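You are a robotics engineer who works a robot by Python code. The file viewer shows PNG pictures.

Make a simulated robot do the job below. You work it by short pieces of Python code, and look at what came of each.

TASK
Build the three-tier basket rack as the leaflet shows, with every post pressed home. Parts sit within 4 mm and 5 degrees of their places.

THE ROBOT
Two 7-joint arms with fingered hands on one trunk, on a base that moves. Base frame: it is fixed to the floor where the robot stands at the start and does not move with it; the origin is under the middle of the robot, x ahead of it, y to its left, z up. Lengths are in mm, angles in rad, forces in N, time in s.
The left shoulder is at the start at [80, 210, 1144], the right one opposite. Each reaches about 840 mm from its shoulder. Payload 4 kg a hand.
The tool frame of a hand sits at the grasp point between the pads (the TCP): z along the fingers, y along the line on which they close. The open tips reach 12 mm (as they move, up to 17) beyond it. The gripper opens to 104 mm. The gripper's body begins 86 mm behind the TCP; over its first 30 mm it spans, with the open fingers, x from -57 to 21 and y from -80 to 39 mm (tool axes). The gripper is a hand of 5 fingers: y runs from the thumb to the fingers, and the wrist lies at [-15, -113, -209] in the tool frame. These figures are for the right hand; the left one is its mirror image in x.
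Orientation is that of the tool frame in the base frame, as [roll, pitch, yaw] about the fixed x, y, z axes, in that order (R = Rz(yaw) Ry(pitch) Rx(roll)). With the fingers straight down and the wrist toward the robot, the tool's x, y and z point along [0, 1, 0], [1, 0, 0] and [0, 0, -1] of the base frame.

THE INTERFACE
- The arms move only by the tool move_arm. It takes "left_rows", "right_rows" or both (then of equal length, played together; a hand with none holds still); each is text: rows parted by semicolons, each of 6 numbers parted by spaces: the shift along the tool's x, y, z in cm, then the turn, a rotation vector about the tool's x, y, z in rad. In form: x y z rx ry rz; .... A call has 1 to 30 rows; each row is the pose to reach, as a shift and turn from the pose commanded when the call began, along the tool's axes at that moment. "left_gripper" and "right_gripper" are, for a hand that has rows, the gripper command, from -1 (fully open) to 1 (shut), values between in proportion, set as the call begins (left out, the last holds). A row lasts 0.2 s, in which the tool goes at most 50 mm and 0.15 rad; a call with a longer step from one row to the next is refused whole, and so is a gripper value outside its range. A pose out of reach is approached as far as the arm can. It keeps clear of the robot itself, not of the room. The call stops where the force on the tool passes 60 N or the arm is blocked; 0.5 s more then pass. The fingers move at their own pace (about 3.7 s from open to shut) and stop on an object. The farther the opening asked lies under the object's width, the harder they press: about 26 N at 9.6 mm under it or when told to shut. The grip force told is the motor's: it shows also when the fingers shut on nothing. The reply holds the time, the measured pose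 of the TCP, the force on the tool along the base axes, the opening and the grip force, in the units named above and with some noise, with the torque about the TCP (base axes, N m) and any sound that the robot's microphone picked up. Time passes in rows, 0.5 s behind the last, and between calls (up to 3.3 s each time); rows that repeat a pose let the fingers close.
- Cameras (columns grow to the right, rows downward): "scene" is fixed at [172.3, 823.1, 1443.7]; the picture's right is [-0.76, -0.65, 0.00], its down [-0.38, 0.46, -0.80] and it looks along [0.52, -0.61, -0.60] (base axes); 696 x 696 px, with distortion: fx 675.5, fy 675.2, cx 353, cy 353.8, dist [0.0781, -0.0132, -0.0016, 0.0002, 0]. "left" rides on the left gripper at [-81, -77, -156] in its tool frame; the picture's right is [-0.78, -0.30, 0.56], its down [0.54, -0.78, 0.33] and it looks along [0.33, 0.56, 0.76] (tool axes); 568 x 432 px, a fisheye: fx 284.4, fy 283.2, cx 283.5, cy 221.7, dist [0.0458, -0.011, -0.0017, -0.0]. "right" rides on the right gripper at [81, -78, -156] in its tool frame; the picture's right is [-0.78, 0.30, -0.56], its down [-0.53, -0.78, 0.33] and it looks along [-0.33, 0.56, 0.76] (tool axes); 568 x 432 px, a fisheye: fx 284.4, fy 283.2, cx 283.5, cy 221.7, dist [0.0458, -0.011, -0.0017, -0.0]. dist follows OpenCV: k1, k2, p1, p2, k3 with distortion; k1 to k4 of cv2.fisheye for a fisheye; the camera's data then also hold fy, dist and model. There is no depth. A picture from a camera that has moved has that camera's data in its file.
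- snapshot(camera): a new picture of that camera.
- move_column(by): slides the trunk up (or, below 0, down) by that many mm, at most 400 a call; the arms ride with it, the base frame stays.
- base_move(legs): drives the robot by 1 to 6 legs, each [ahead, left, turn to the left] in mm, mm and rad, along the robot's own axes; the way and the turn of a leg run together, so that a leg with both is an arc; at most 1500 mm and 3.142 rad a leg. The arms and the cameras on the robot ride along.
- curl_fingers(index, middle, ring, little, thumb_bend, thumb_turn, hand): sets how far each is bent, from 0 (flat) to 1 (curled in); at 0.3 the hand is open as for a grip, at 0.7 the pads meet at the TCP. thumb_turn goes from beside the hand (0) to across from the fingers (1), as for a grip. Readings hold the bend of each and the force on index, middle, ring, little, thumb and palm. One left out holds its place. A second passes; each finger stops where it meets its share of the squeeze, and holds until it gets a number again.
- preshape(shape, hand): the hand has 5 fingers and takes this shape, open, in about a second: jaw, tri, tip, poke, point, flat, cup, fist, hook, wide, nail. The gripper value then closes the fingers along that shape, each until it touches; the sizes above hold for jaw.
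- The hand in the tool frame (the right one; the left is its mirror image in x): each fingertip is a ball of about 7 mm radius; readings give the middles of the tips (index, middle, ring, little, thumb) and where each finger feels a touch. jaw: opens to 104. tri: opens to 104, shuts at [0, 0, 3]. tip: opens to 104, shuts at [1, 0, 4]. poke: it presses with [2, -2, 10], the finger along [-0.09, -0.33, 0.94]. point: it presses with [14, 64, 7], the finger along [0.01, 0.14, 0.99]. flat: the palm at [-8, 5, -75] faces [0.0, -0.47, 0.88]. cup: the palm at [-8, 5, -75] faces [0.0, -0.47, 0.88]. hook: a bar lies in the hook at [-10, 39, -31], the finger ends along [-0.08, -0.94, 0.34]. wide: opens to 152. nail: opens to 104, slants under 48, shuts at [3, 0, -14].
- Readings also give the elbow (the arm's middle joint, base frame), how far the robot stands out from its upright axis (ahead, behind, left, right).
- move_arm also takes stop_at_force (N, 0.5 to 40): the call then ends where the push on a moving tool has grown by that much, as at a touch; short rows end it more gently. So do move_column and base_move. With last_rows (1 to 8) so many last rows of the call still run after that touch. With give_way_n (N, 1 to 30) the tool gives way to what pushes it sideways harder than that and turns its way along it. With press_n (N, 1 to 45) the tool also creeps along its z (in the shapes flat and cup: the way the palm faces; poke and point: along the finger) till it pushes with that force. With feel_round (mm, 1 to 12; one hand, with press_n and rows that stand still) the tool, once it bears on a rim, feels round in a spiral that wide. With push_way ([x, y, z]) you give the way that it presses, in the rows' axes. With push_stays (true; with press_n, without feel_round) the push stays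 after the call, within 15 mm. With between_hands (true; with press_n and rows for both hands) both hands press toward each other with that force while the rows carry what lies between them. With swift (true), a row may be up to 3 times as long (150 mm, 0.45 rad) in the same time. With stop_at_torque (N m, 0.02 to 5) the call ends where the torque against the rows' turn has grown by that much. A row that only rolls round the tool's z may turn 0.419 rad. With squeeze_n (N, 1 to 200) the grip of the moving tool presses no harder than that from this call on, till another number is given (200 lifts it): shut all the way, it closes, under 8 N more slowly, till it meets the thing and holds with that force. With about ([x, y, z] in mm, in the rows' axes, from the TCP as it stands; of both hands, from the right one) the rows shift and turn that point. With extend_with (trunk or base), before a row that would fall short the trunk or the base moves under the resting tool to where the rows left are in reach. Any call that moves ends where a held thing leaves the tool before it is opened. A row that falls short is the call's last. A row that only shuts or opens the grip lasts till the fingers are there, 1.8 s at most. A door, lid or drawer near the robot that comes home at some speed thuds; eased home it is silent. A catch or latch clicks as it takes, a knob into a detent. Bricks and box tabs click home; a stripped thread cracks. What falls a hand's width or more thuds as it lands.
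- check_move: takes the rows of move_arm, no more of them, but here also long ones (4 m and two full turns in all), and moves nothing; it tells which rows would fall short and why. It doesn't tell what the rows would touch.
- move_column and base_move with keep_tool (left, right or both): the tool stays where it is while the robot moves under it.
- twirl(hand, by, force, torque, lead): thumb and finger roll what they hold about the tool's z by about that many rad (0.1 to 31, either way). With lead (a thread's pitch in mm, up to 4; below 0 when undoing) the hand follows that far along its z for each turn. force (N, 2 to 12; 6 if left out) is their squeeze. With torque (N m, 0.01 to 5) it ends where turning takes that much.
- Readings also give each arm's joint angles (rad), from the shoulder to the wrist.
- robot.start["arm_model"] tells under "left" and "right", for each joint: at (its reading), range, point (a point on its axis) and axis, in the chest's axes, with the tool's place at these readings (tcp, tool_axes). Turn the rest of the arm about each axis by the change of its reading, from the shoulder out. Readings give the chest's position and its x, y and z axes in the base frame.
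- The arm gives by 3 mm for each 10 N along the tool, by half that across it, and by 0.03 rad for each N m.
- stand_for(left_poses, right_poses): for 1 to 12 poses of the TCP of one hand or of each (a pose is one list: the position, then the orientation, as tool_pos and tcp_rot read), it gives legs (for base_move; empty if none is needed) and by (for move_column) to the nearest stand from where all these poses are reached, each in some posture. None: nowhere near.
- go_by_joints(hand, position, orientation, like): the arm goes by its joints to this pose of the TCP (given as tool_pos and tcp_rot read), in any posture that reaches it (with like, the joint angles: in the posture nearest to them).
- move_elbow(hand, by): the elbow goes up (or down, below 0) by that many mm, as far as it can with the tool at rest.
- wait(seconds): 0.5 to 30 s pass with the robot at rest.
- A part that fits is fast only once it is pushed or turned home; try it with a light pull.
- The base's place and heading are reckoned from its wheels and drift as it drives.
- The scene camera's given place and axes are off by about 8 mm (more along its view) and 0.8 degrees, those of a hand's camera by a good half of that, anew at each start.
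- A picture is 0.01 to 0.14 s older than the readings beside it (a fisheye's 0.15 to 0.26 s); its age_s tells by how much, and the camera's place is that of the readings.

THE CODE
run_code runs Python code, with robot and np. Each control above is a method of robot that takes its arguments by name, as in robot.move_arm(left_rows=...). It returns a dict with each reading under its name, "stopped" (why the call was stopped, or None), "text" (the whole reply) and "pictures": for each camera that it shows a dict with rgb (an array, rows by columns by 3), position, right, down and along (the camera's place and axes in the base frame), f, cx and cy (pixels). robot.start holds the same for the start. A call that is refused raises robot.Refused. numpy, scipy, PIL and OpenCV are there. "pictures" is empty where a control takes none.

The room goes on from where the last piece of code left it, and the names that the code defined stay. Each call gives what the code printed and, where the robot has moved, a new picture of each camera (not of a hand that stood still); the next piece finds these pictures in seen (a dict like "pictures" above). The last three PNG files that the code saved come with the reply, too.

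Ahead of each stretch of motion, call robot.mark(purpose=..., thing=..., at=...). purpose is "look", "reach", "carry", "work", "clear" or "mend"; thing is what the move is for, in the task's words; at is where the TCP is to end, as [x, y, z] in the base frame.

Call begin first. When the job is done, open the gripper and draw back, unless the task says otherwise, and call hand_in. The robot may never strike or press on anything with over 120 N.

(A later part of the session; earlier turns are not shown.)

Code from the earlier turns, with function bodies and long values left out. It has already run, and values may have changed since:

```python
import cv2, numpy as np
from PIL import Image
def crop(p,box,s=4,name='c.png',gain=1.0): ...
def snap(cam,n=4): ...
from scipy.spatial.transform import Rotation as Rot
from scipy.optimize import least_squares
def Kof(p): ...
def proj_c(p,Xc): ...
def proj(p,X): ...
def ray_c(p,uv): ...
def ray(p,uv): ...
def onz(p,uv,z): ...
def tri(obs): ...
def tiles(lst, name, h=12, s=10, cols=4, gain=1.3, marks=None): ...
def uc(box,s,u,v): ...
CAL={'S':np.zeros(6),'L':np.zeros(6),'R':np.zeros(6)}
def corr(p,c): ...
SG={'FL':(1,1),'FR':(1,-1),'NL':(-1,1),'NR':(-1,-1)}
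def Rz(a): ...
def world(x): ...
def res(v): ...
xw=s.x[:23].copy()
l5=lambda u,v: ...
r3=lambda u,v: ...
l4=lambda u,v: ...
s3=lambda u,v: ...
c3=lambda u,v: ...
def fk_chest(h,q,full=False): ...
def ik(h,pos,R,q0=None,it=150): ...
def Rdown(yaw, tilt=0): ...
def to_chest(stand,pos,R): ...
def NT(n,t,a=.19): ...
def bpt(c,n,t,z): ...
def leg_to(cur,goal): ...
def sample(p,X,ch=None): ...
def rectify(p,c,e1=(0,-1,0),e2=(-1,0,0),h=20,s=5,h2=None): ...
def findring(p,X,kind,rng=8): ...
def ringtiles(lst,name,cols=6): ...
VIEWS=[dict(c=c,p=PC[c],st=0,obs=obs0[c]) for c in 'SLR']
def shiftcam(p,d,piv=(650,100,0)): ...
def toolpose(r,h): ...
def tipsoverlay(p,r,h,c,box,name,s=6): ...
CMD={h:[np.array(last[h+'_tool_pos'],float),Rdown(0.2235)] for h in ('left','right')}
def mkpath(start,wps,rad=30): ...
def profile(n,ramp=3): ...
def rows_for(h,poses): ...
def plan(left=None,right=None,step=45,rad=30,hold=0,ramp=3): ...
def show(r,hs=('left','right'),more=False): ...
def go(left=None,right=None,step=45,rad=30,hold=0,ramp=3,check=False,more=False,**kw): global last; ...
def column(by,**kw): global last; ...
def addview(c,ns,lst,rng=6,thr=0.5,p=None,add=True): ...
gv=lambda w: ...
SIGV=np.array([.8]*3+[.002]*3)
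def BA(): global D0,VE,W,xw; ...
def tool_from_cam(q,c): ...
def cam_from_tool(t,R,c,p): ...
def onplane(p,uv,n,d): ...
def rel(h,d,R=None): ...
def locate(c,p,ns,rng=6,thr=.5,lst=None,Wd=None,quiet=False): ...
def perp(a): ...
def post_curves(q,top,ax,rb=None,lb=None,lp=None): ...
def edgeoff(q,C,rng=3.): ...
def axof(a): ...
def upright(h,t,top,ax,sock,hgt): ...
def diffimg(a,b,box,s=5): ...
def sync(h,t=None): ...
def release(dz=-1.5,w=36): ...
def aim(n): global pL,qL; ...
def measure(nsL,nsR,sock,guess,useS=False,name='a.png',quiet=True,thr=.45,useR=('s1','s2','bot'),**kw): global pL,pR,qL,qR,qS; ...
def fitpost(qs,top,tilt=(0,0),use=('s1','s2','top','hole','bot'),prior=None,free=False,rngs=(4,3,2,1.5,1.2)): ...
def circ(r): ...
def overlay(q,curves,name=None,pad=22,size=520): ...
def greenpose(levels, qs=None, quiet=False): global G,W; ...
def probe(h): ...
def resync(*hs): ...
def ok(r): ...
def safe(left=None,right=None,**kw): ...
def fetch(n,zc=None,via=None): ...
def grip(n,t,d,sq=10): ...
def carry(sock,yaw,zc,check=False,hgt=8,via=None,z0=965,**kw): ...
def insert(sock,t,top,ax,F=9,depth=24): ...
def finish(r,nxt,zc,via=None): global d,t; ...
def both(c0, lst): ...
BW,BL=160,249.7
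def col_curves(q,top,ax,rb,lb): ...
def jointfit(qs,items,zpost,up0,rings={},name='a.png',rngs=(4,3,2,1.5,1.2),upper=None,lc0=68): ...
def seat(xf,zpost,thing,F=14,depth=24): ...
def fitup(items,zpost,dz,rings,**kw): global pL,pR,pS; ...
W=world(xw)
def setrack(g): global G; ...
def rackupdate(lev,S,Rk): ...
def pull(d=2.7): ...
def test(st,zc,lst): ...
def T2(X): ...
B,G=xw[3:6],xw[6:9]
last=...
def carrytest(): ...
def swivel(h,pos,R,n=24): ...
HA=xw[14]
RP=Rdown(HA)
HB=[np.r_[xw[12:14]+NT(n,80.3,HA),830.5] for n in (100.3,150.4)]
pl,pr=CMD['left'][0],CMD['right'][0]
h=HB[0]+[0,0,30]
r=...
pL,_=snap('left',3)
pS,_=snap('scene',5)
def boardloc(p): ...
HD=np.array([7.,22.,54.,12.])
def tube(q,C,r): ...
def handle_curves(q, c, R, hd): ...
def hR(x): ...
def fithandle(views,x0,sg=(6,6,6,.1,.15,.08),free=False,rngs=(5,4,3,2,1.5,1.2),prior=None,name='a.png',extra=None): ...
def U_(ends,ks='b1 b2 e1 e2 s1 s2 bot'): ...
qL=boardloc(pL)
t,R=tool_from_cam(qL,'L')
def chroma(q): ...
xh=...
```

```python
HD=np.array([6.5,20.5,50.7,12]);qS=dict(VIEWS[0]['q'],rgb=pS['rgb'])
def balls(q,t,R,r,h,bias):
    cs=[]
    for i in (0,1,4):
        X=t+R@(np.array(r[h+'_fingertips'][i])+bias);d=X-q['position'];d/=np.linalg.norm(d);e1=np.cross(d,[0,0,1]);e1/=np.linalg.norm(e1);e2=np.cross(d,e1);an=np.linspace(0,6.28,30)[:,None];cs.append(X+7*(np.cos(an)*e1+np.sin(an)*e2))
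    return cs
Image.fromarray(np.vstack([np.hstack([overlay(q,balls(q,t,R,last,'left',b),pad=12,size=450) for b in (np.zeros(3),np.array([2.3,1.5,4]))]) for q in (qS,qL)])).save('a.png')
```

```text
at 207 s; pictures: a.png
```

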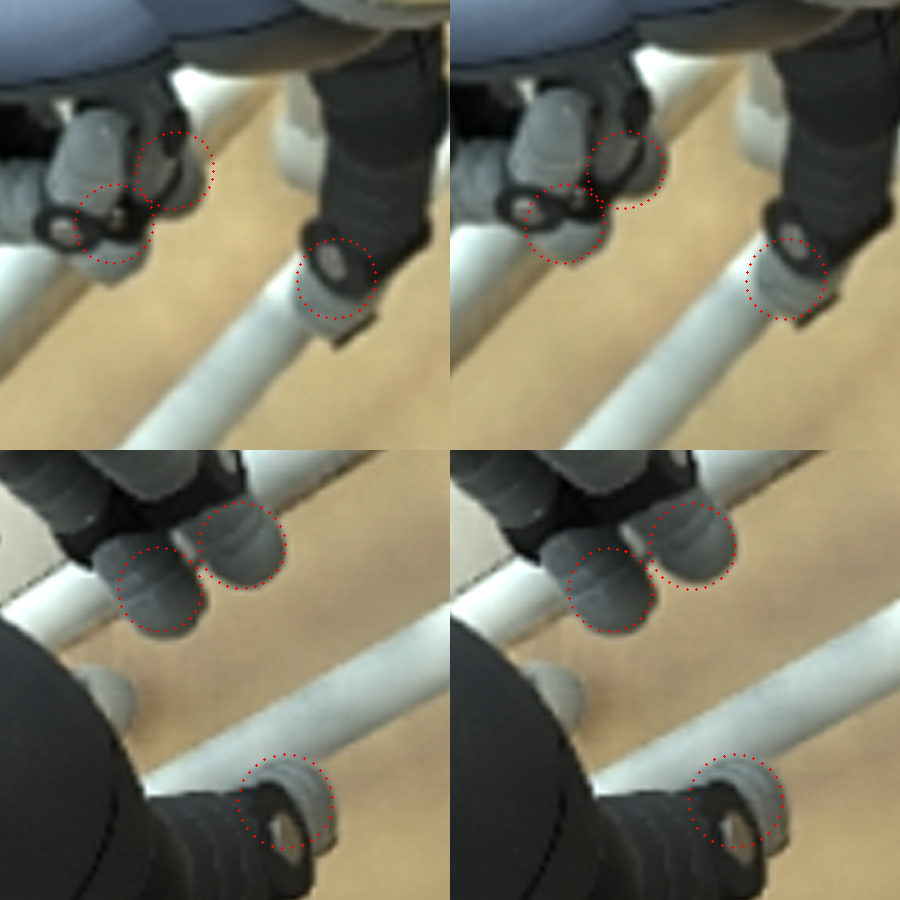

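```python
GH=np.array([2.3,0.5,5.6])
d=xh[:3]-R@GH-t;print(d);resync('left')
r=safe(left=[rel('left',[d[0],d[1],-8]),rel('left',d)],step=15,ramp=2)
r=go(left=[rel('left',[0,0,0])],left_gripper=1,squeeze_n=10,more=True)
pL,_=snap('left',3);qL=boardloc(pL);t,R=tool_from_cam(qL,'L');qS=dict(VIEWS[0]['q'],rgb=snap('scene',4)[0]['rgb'])
xg=fithandle([(chroma(qL),U_('-')),(chroma(qS),U_('+','e1 e2 s1 s2 bot'))],xh[:6],sg=(2,2,.5,.005,.05,.01),rngs=(3,2,1.5,1.2));print(xg[:3]-xh[:3],(xg[3:6]-xh[3:6])*1e3,'in tool',R.T@(xg[:3]-t))
crop(pL,(220,180,420,350),5,'b.png',1.3)
# rack's top sockets
for k in SG: W['b'+k]=W['g'+k]+[0,0,290]
pR,_=snap('right',5);qRw=locate('R',pR,'bNR bFR')
```

```text
[ -1.08  -3.45 -26.21]
t 207.4 stopped: None
   left joints allow a turn about the tool's z of [0.698, -1.92]
left pos [608.9 495.6 834.8] d_cmd [-0.9  0.9  0.3] drot(mrad) [-4.  2. -4.] F [-0.1, 0.2, -0.7] M [-0.01, 0.05, -0.02] w 28.8 g 0.0
   ff [0.1, 0.0, 0.0, 0.0, 0.1, 0.0] elbow [279.7, 310.6, 1156.7] q [ 1.14  0.38 -0.68  0.81  0.8  -0.62 -0.88]
chest [202.8, -0.2, 1440.4]
t 209.3 stopped: None
   left_mean force [0.06, 0.0, 0.06]
   left_touch [[-9.2, 5.3, 4.5], [9.0, 5.5, 3.1], None, None, [0.1, -7.7, 4.2]]
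   right_mean force [-0.05, -0.03, -0.03]
   left joints allow a turn about the tool's z of [0.698, -1.92]
left pos [610.1 494.2 834.4] d_cmd [ 0.3 -0.5 -0.1] drot(mrad) [-4.  2. -2.] F [-0.4, -0.1, 1.1] M [-0.03, 0.01, 0.01] w 7.9 g 10.0
   ff [6.1, 3.7, 0.0, 0.0, 9.7, 0.0] elbow [279.7, 310.6, 1156.7] q [ 1.15  0.38 -0.68  0.81  0.8  -0.62 -0.88]
   tips [[-9.2, 9.6, 4.4], [9.3, 10.1, 4.2], [24.2, -7.5, -59.5], [35.7, -8.7, -66.2], [0.0, -12.8, 2.8]]
chest [202.6, -0.5, 1440.4]
7 [-1.3  1.7  1.5  0.1 -0.3  2.4] [-0.1  0.1 -0.1  0.1 -0.  -0.  -0.  -0.1 -0.   0.   0.1 -0.   0.2 -0.1]
[-1.57 -0.61 -0.25] [ -0.08 -38.8   -8.61] in tool [ 1.86 -1.24  5.64]
R bNR [-2.5   1.75] 0.75 | R bFR [-0.75  2.  ] 0.69 | 
  fix [ 0.7  0.6  1.1 -2.   1.2  0.2] res [ 0.5  0.3 -0.3 -0.1]
at 209 s; pictures: scene, left, a.png, b.png
```

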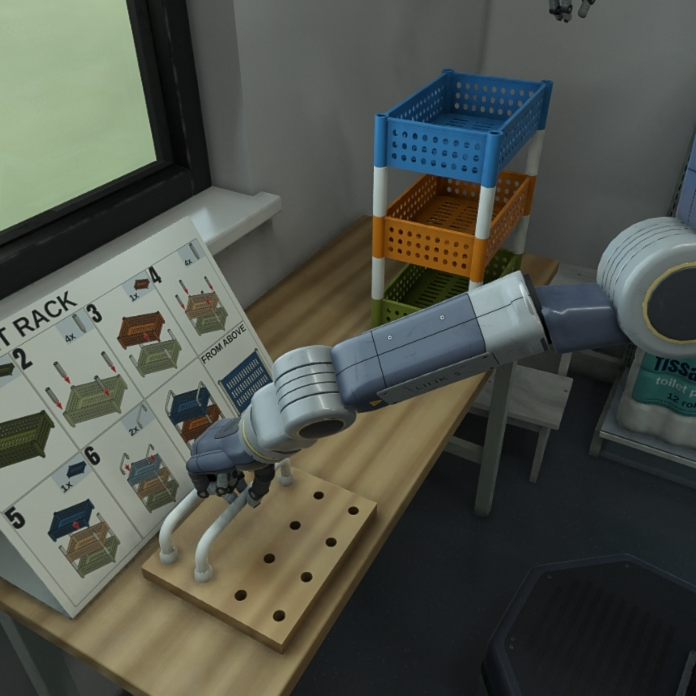

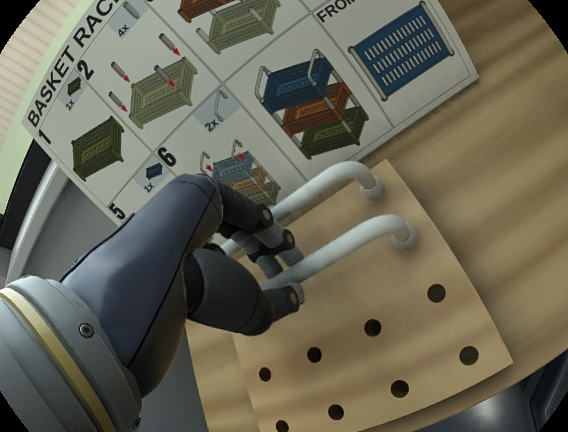

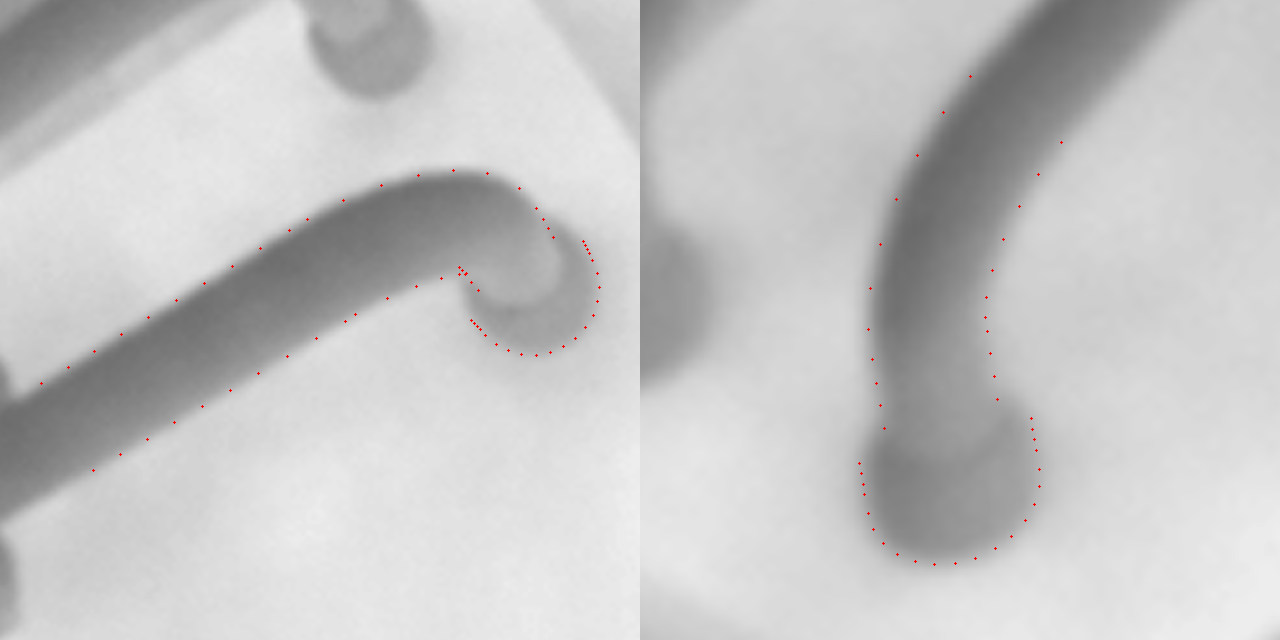

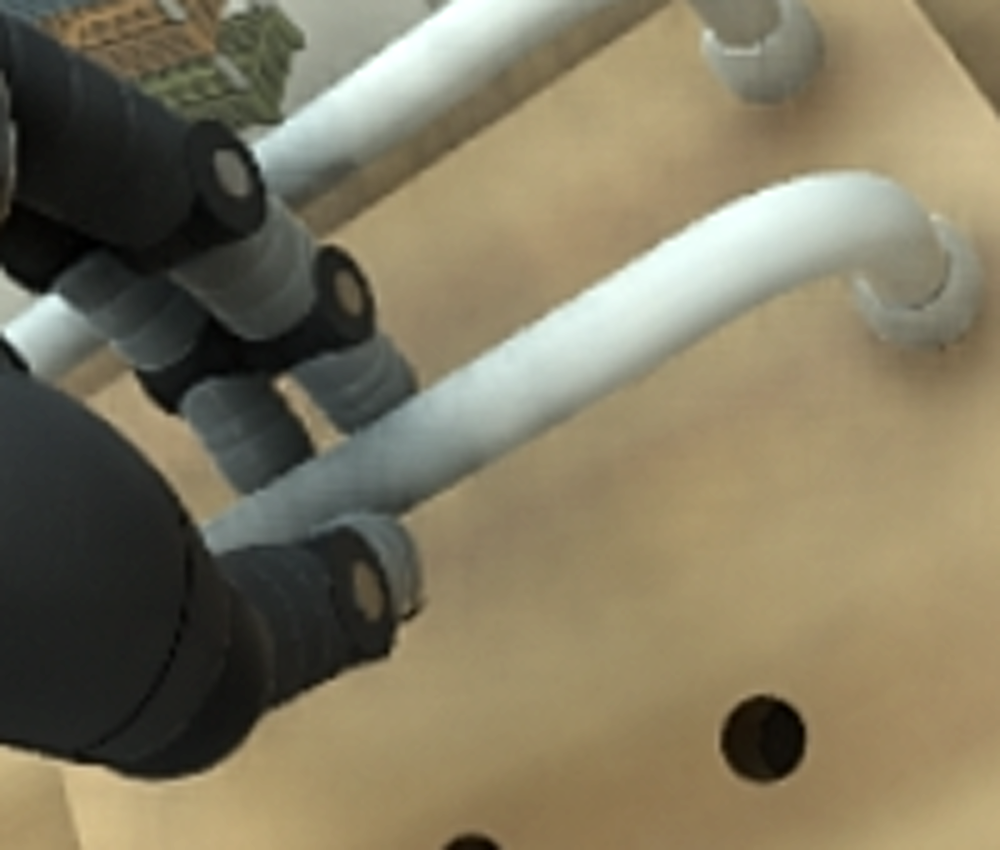

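```python
def carryH(side,hgt=14):
    resync('left');p=CMD['left'][0];Rn=Rdown(G[2]-np.pi/2);h=bpt(G,0,side*BL/2,xw[2]+290+hgt+64.7)-Rn@[2,-1,5.6]
    robot.mark(purpose='carry',thing='handle',at=(h-[0,0,hgt+14]).round().tolist())
    return safe(left=[([p[0],p[1],935],CMD['left'][1]),([655,240,1235],Rdown(-1.05)),([h[0],h[1],1240],Rn),(h,Rn)],rad=40,ramp=4,more=True)
r=carryH(-1)
pL,_=snap('left',3);pS,_=snap('scene',5);pR,_=snap('right',4);crop(pL,(200,180,460,380),4,'a.png',1.3);crop(pR,(170,0,360,140),6,'b.png',1.6);
```

```text
t 215.6 stopped: None
   left_touch [[-8.3, 4.3, 4.5], [9.0, 4.6, 3.7], None, None, [0.4, -7.8, 4.0]]
   left joints allow a turn about the tool's z of [0.524, -1.396]
left pos [ 731.2 -186.8 1216.7] d_cmd [-0.9  0.7  1.6] drot(mrad) [0. 2. 3.] F [0.3, 0.1, -0.5] M [-0.01, -0.02, 0.03] w 8.0 g 10.3
   ff [6.2, 3.9, 0.0, 0.0, 10.2, 0.0] elbow [535.1, 154.5, 1338.0] q [-0.37  1.27 -0.83  0.79  1.11 -1.25 -0.49]
   tips [[-9.6, 8.9, 3.9], [9.4, 9.8, 3.0], [25.3, -3.5, -65.7], [36.7, -4.6, -69.7], [0.0, -12.8, 2.8]]
chest [203.5, -3.2, 1439.7]
at 216 s; pictures: scene, left, a.png, b.png
```

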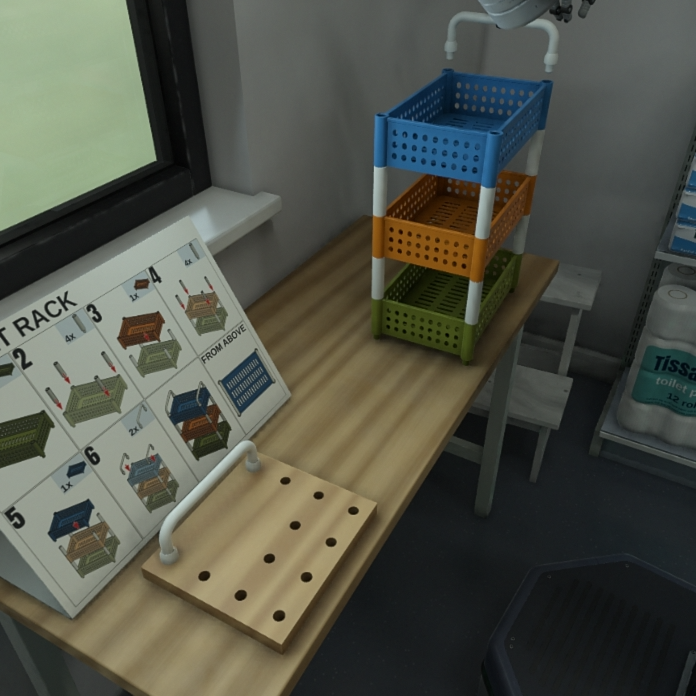

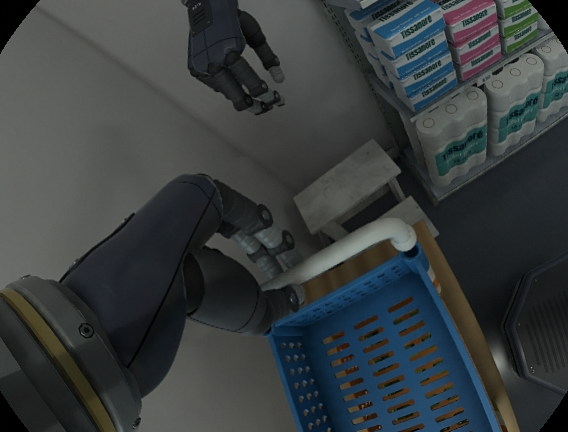

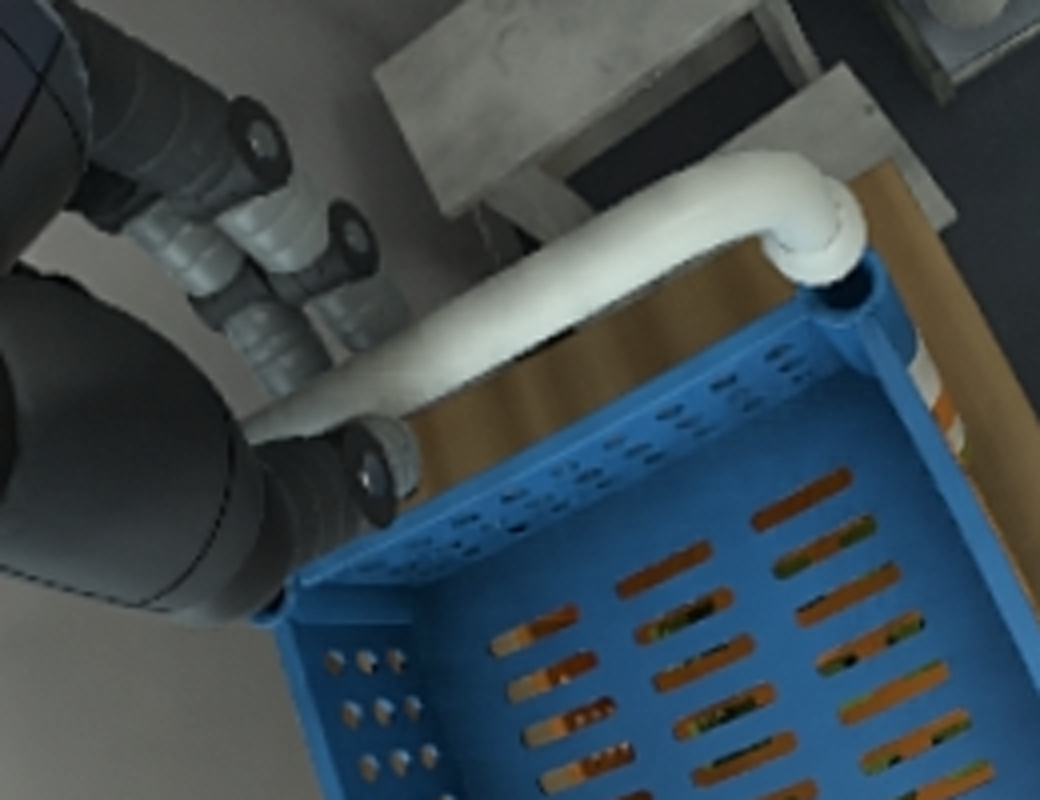

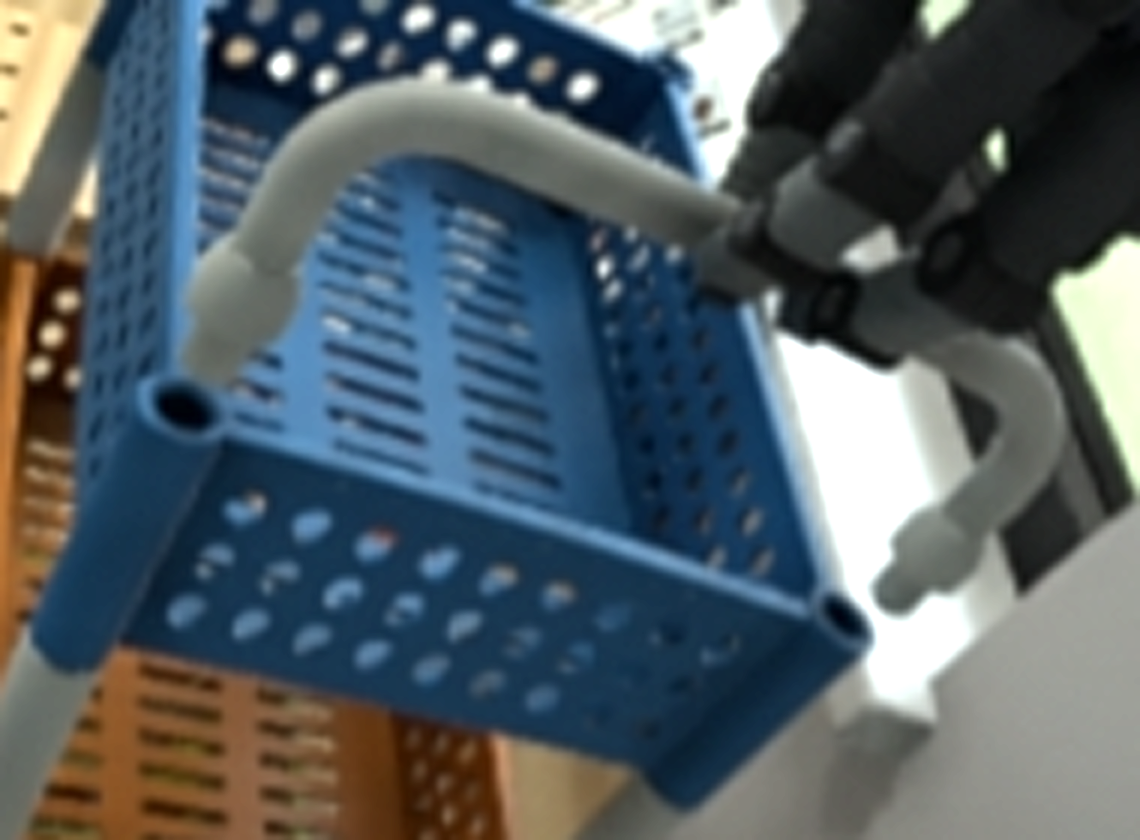

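```python
def refine(q,its,k=1.3,rngs=(3,2,1.5,1.2)):
    e=np.zeros(6);edgeoff(q,np.array([[700,0,900],[700,1,900.]]));dn=np.array([0,0,-1.])
    cv=lambda q,n:col_curves(q,W[n],dn,10.,70)
    for rng in rngs:
        q1=corr(q,e);E=[{u:edgeoff(q1,cv(q1,n)[u],rng) for u in use.split()} for n,use in its]
        def res(e):
            q1=corr(q,e);r=[]
            for (n,use),ee in zip(its,E):
                C=cv(q1,n)
                for kk,(u,nn,okk) in ee.items(): r.append(((proj(q1,C[kk])-u)*nn).sum(1)[okk]/.4)
            r=np.concatenate(r);return np.r_[np.sign(r)*np.sqrt(np.log1p(r*r))*.6,e/SIGV/k]
        e=least_squares(res,e,x_scale=SIGV,max_nfev=8).x
    print('refine',(e*[1,1,1,1e3,1e3,1e3]).round(1));return corr(q,e)
def ringpts(n,r=10): return W[n]+r*np.array([[np.cos(a),np.sin(a),0] for a in np.arange(14)*np.pi/7])
def report(x,side):
    s='L' if side>0 else 'R';Rh=hR(x)
    for sg,k in ((1,'F'),(-1,'N')): print(k+s,'peg tip - socket',x[:3]+Rh@[0,sg*80,-HD[2]-14]-W['b'+k+s])
    print('tilts mrad',x[3:5]*1e3,'dyaw',round((x[5]-(G[2]-np.pi/2))*1e3,1))
qS=refine(dict(VIEWS[0]['q'],rgb=pS['rgb']),[('bFR','top'),('bNR','top s1 s2'),('bFL','top s1 s2 bot'),('bNL','bot hole')],k=.6)
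qR=locate('R',pR,'bNR bFR');qR=refine(qR,[('bNR','hole top bot'),('bFR','hole top bot')])
qL=refine(corr(pL,CAL['L']),[('bNR','hole')]);t,R=tool_from_cam(qL,'L')
x0=np.r_[t+R@[1.9,-1.2,5.6],0,-.04,G[2]-np.pi/2];PEG='e1 e2 s1 s2 g1 g2 tip'
xh1=fithandle([(qL,U_('-')),(qR,U_('-',PEG+' b1 b2')+U_('+',PEG)),(qS,U_('+-',PEG))],x0,extra=[ringpts('bNR'),ringpts('bFR')])
report(xh1,-1);print('in tool',R.T@(xh1[:3]-t))
```

```text
refine [ 0.3  0.3  0.3 -0.8  0.1 -1.1]
R bNR [-3.    1.25] 0.75 | R bFR [-2.   1.5] 0.64 | 
  fix [ 1.   0.6  0.9 -2.2  2.   0.6] res [ 0.4  0.2 -0.1  0. ]
refine [-0.4  0.5  0.7 -0.3  0.6 -0.9]
refine [-0.1 -0.7  0.1  1.1 -0.2 -0.5]
FR peg tip - socket [ 1.22 -7.67 14.06]
NR peg tip - socket [ 0.4  -4.07 11.38]
tilts mrad [ 16.79 -73.96] dyaw -23.7
in tool [ 1.4  -0.87  8.04]
at 216 s; pictures: a.png
```

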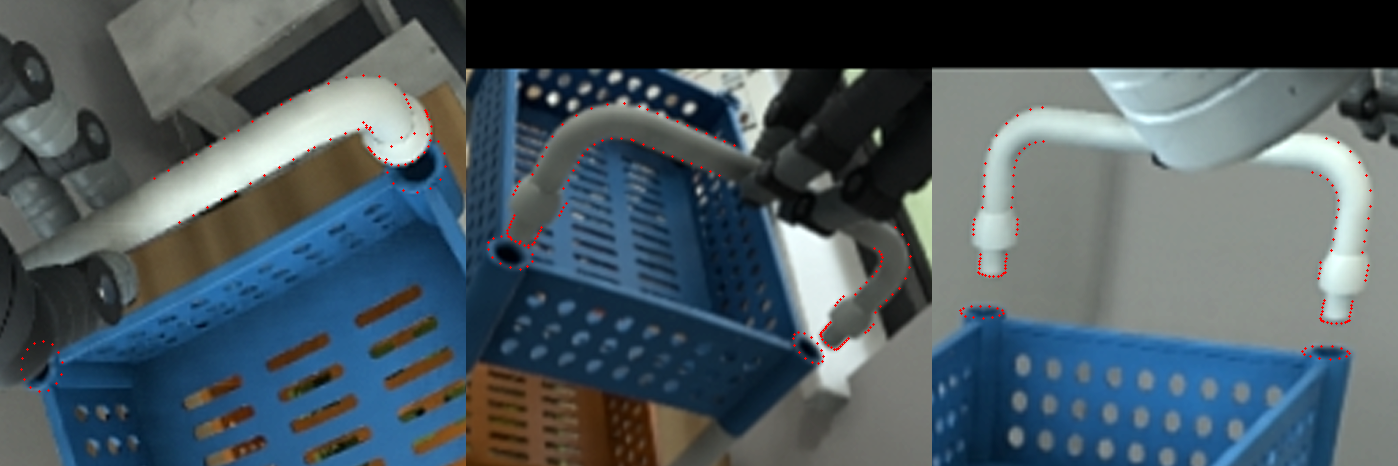

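```python
def alignH(x,t,side,hgt):
    Rh=hR(x);dR=Rz(G[2]-np.pi/2)@Rh.T;tip=x[:3]-Rh[:,2]*(HD[2]+14);tn=bpt(G,0,side*BL/2,xw[2]+290+hgt)+dR@(t-tip)
    return CMD['left'][0]+tn-t,dR@CMD['left'][1]
def inhand(x,t,R): return R.T@(x[:3]-t),R.T@hR(x)
def guessH(ih,t,R):
    Rh=R@ih[1];a=np.arctan2(-Rh[0,1],Rh[1,1]);return np.r_[t+R@ih[0],Rot.from_matrix(Rz(-a)@Rh).as_rotvec()[:2],a]
ih=inhand(xh1,t,R);resync('left')
r=safe(left=[alignH(xh1,t,-1,4)],step=15,ramp=2,more=True)
def lookR():
    global t,R,qL,qR,qS
    qL=corr(snap('left',3)[0],CAL['L']);t,R=tool_from_cam(qL,'L');qR=dict(qR,rgb=snap('right',4)[0]['rgb']);qS=dict(qS,rgb=snap('scene',4)[0]['rgb'])
    for q in (qR,qS): q.pop('spl',None)
    x=fithandle([(qR,U_('-',PEG+' b1 b2')+U_('+',PEG)),(qS,U_('+-',PEG))],guessH(ih,t,R),extra=[ringpts('bNR'),ringpts('bFR')],rngs=(3,2,1.5,1.2),sg=(2,2,2,.03,.03,.02),name='b.png');report(x,-1)
    x=fithandle([(qL,U_('-')),(qR,U_('-',PEG+' b1 b2')+U_('+',PEG)),(qS,U_('+-',PEG))],guessH(ih,t,R),extra=[ringpts('bNR'),ringpts('bFR')],rngs=(3,2,1.5,1.2));report(x,-1);return x
xh2=lookR()
```

```text
t 216.5 stopped: None
   left_touch [[-9.7, 4.9, 3.8], [8.4, 4.8, 3.6], None, None, [-0.4, -8.2, 3.6]]
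   left joints allow a turn about the tool's z of [0.349, -1.222]
left pos [ 732.9 -186.9 1206.5] d_cmd [-0.4 -0.2  0. ] drot(mrad) [ 4. -1.  1.] F [-0.2, -1.7, -0.5] M [-0.02, -0.02, -0.01] w 8.0 g 9.9
   ff [6.2, 4.0, 0.0, 0.1, 10.2, 0.0] elbow [533.4, 139.7, 1352.1] q [-0.42  1.31 -0.84  0.68  1.1  -1.28 -0.49]
   tips [[-9.6, 8.9, 3.9], [9.4, 9.8, 3.0], [25.3, -3.5, -65.7], [36.7, -4.6, -69.7], [0.0, -12.8, 2.8]]
chest [203.5, -3.7, 1439.7]
FR peg tip - socket [-0.08  0.82  4.19]
NR peg tip - socket [-0.25  1.53  4.83]
tilts mrad [-4.   -5.15] dyaw -4.5
FR peg tip - socket [0.06 0.89 3.97]
NR peg tip - socket [-0.01  1.16  5.2 ]
tilts mrad [-7.69 -4.29] dyaw -1.7
at 216 s; pictures: scene, left, b.png, a.png
```

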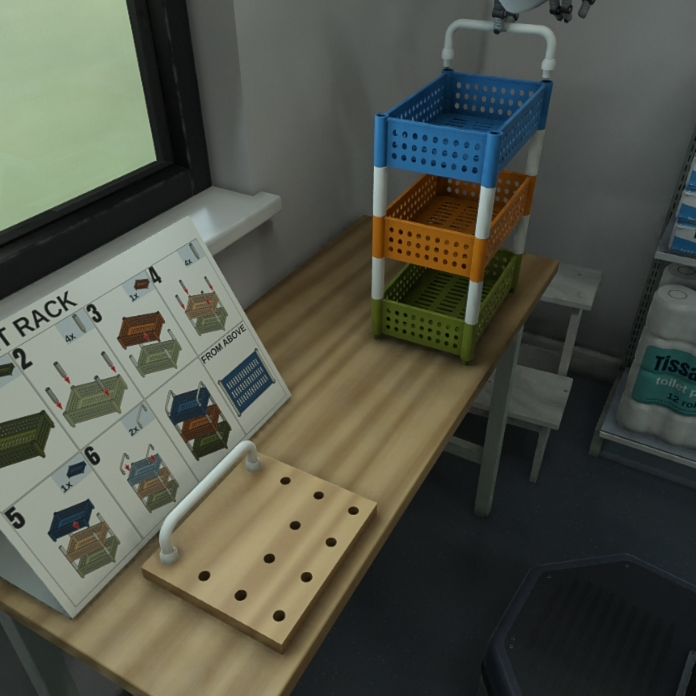

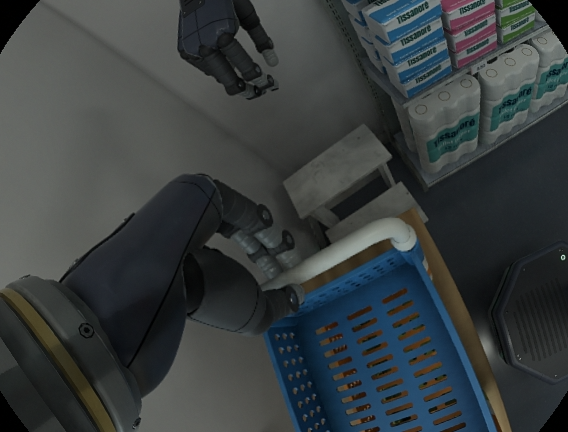

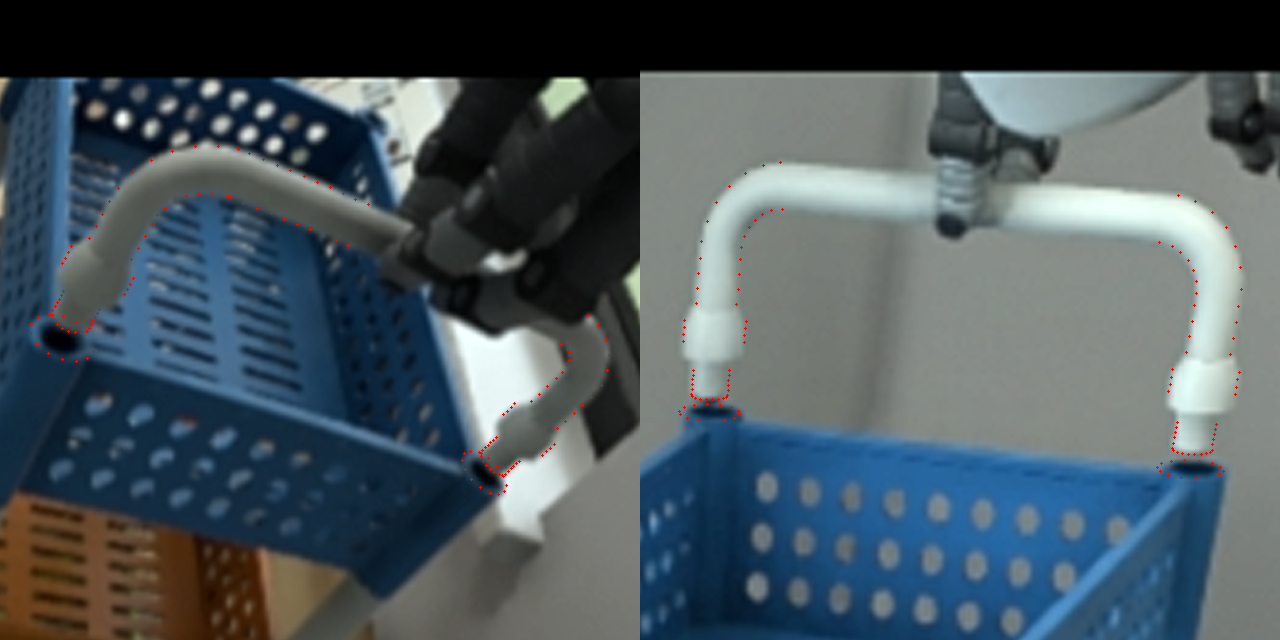

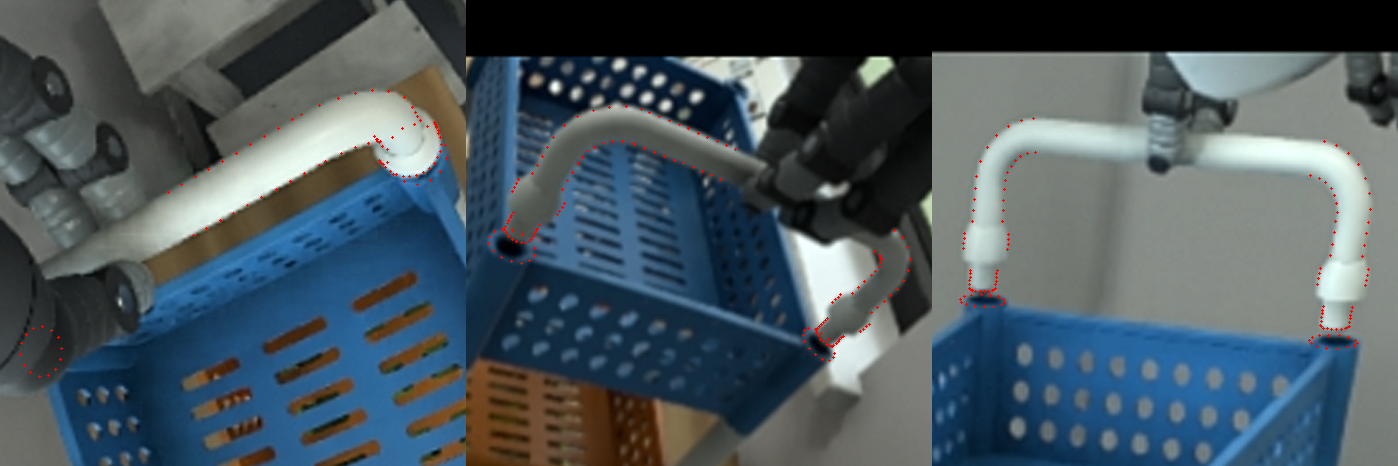

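```python
resync('left');robot.mark(purpose='work',thing='handle',at=(CMD['left'][0]-[0,1,18]).round().tolist())
r=go(left=[rel('left',[-.2,-1.2,-2]),rel('left',[-.2,-1.2,-27])],step=4,ramp=1,rad=1,stop_at_force=12,more=True);resync('left');print(CMD['left'][0])
pS,_=snap('scene',5);pR,_=snap('right',4);crop(pS,(425,5,570,110),7,'a.png',1.4);crop(pR,(170,0,360,140),5,'b.png',1.6);
```

```text
t 218.5 stopped: None
   left_touch [[-8.2, 4.4, 3.5], [9.2, 5.5, 3.1], None, None, [0.6, -7.8, 2.8]]
   left joints allow a turn about the tool's z of [0.349, -1.222]
left pos [ 733.7 -189.5 1187.2] d_cmd [ 0.5 -1.5  8.1] drot(mrad) [-3. -5. -2.] F [0.8, -2.4, 11.7] M [0.01, 0.05, -0.03] w 9.0 g 10.2
   ff [7.3, 5.2, 0.1, 0.1, 12.1, 0.1] elbow [531.4, 137.7, 1341.2] q [-0.43  1.28 -0.84  0.66  1.09 -1.23 -0.51]
   tips [[-9.6, 8.9, 3.9], [9.4, 9.8, 3.0], [25.3, -3.5, -65.7], [36.7, -4.6, -69.7], [0.4, -13.8, 2.8]]
chest [200.1, -2.6, 1439.8]
[ 732.93 -187.76 1179.26]
at 219 s; pictures: scene, left, a.png, b.png
```

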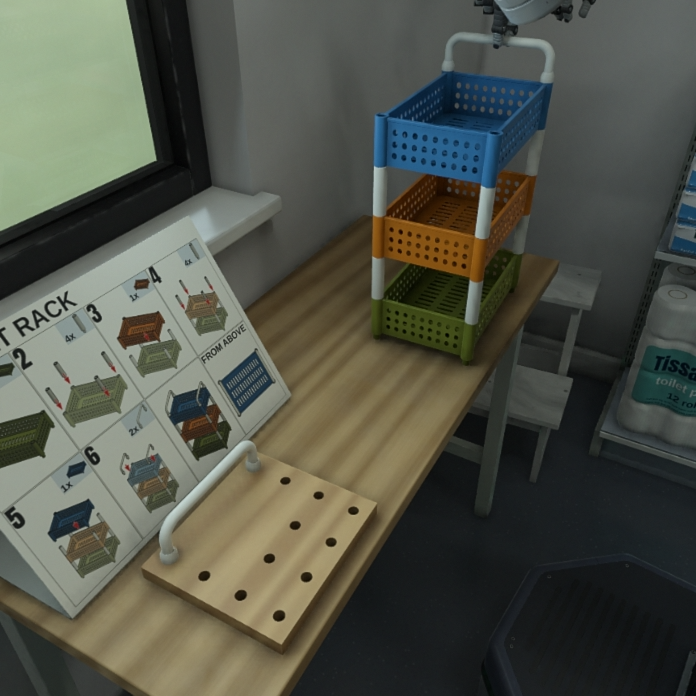

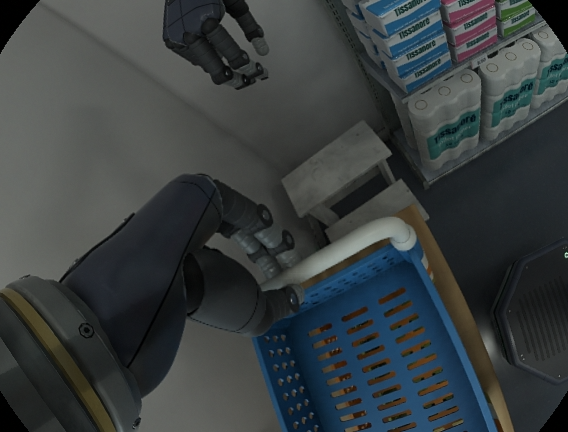

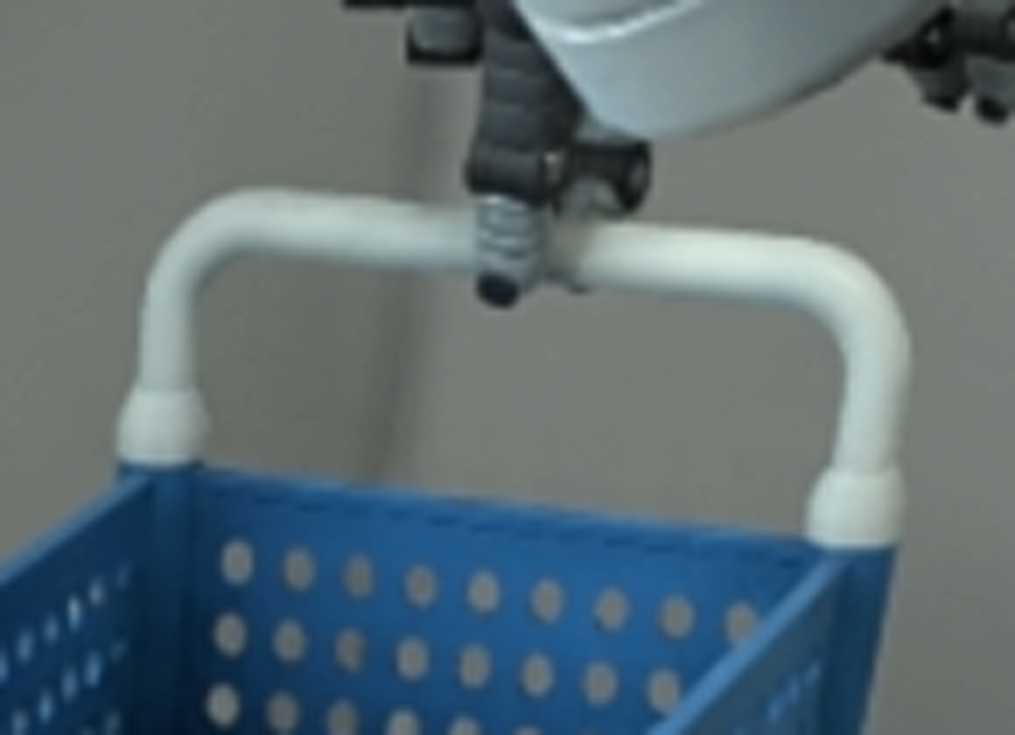

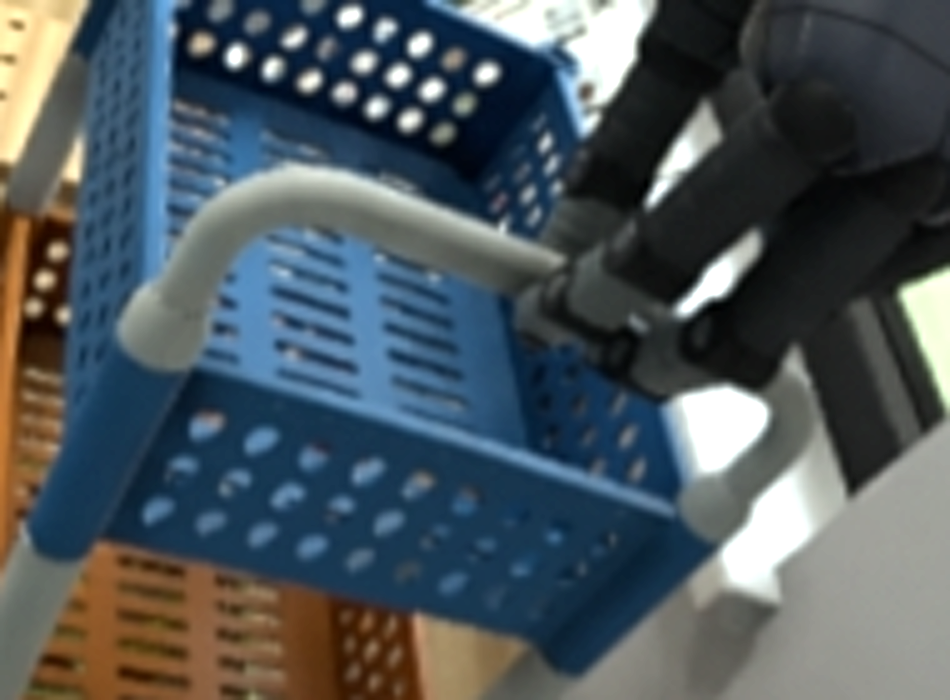

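```python
r=go(left=[rel('left',[0,-.7,-11])],step=2,ramp=1,stop_at_force=13,squeeze_n=20,more=True);resync('left');print(CMD['left'][0])
pS2,_=snap('scene',5);Image.fromarray(diffimg(pS,pS2,(425,15,570,135),3)).save('a.png')
```

```text
t 220.3 stopped: stopped in row 7 (left hand): the held thing left the tool; the commanded pose is now the measured one
   left_touch [None, None, [27.7, 4.5, -32.4], None, None]
   left joints allow a turn about the tool's z of [0.349, -1.222]
   stopped in row 7 (left hand) the held thing left the tool; the commanded pose is now the measured one
left pos [ 732.2 -187.1 1168.9] d_cmd [-0.7  1.4  0.6] drot(mrad) [ 4. -1.  0.] F [-0.3, 1.1, 0.8] M [-0.04, -0.04, 0.02] w 0.0 g 6.6
   ff [0.2, 0.1, 1.2, 0.0, 0.1, 0.0] elbow [529.7, 139.3, 1335.0] q [-0.42  1.26 -0.87  0.66  1.11 -1.2  -0.52]
   tips [[-9.1, 4.3, 3.9], [8.0, 3.3, 4.6], [25.2, -6.7, -56.6], [36.8, -7.5, -62.0], [-0.9, -7.3, 3.1]]
chest [201.6, -2.8, 1440.6]
[ 733.09 -188.91 1168.18]
at 221 s; pictures: scene, left, a.png
```

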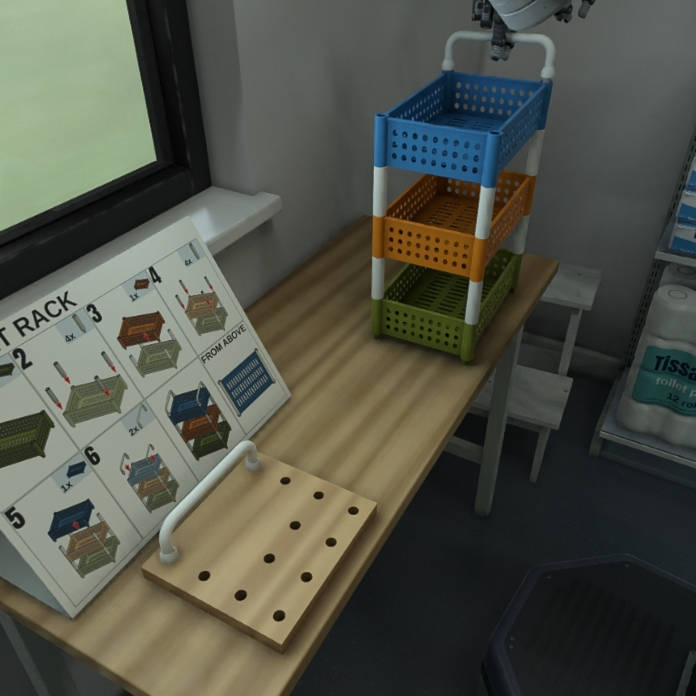

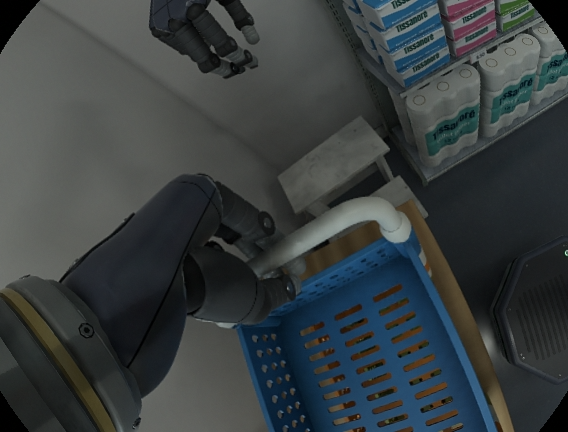

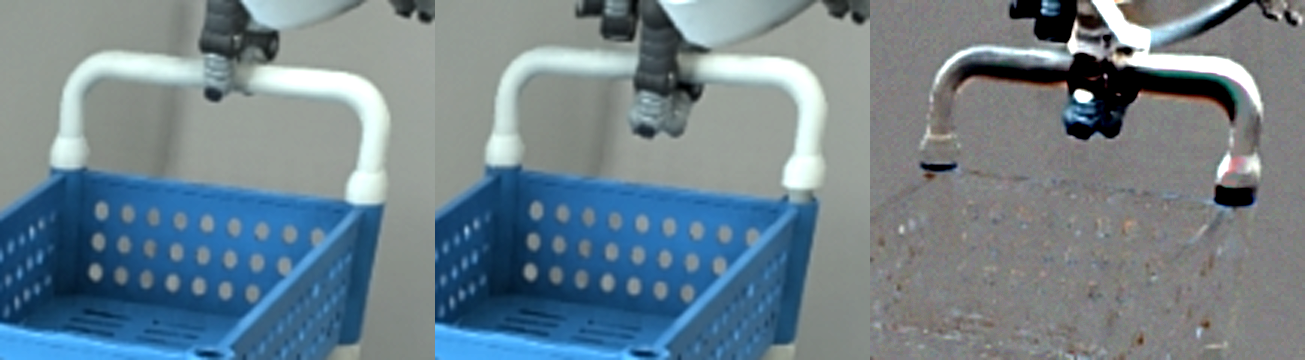

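```python
robot.mark(purpose='mend',thing='handle',at=CMD['left'][0].round().tolist())
r=go(left=[rel('left',[0,0,0])],left_gripper=gv(30),more=True)
pS3,_=snap('scene',5);Image.fromarray(diffimg(pS,pS3,(425,0,570,120),3)).save('a.png');pR,_=snap('right',4);crop(pR,(170,0,360,140),5,'b.png',1.8);
```

```text
t 221.9 stopped: None
   left_mean force [0.12, 0.27, -0.22]
   right_mean force [0.09, -0.11, 0.33]
   left joints allow a turn about the tool's z of [0.349, -1.222]
left pos [ 733.6 -188.3 1166.7] d_cmd [ 0.5  0.6 -1.5] drot(mrad) [3. 2. 1.] F [0.0, 0.6, 0.2] M [0.01, 0.0, 0.0] w 29.0 g 0.1
   ff [0.0, 0.0, 0.0, 0.1, 0.0, 0.1] elbow [529.7, 139.3, 1335.0] q [-0.42  1.26 -0.87  0.65  1.11 -1.2  -0.52]
   tips [[-9.0, 21.5, 4.5], [8.3, 21.3, 3.1], [25.2, -7.3, -56.0], [36.7, -8.2, -62.3], [0.1, -22.4, 3.6]]
chest [202.7, -3.8, 1441.7]
at 222 s; pictures: scene, left, a.png, b.png
```

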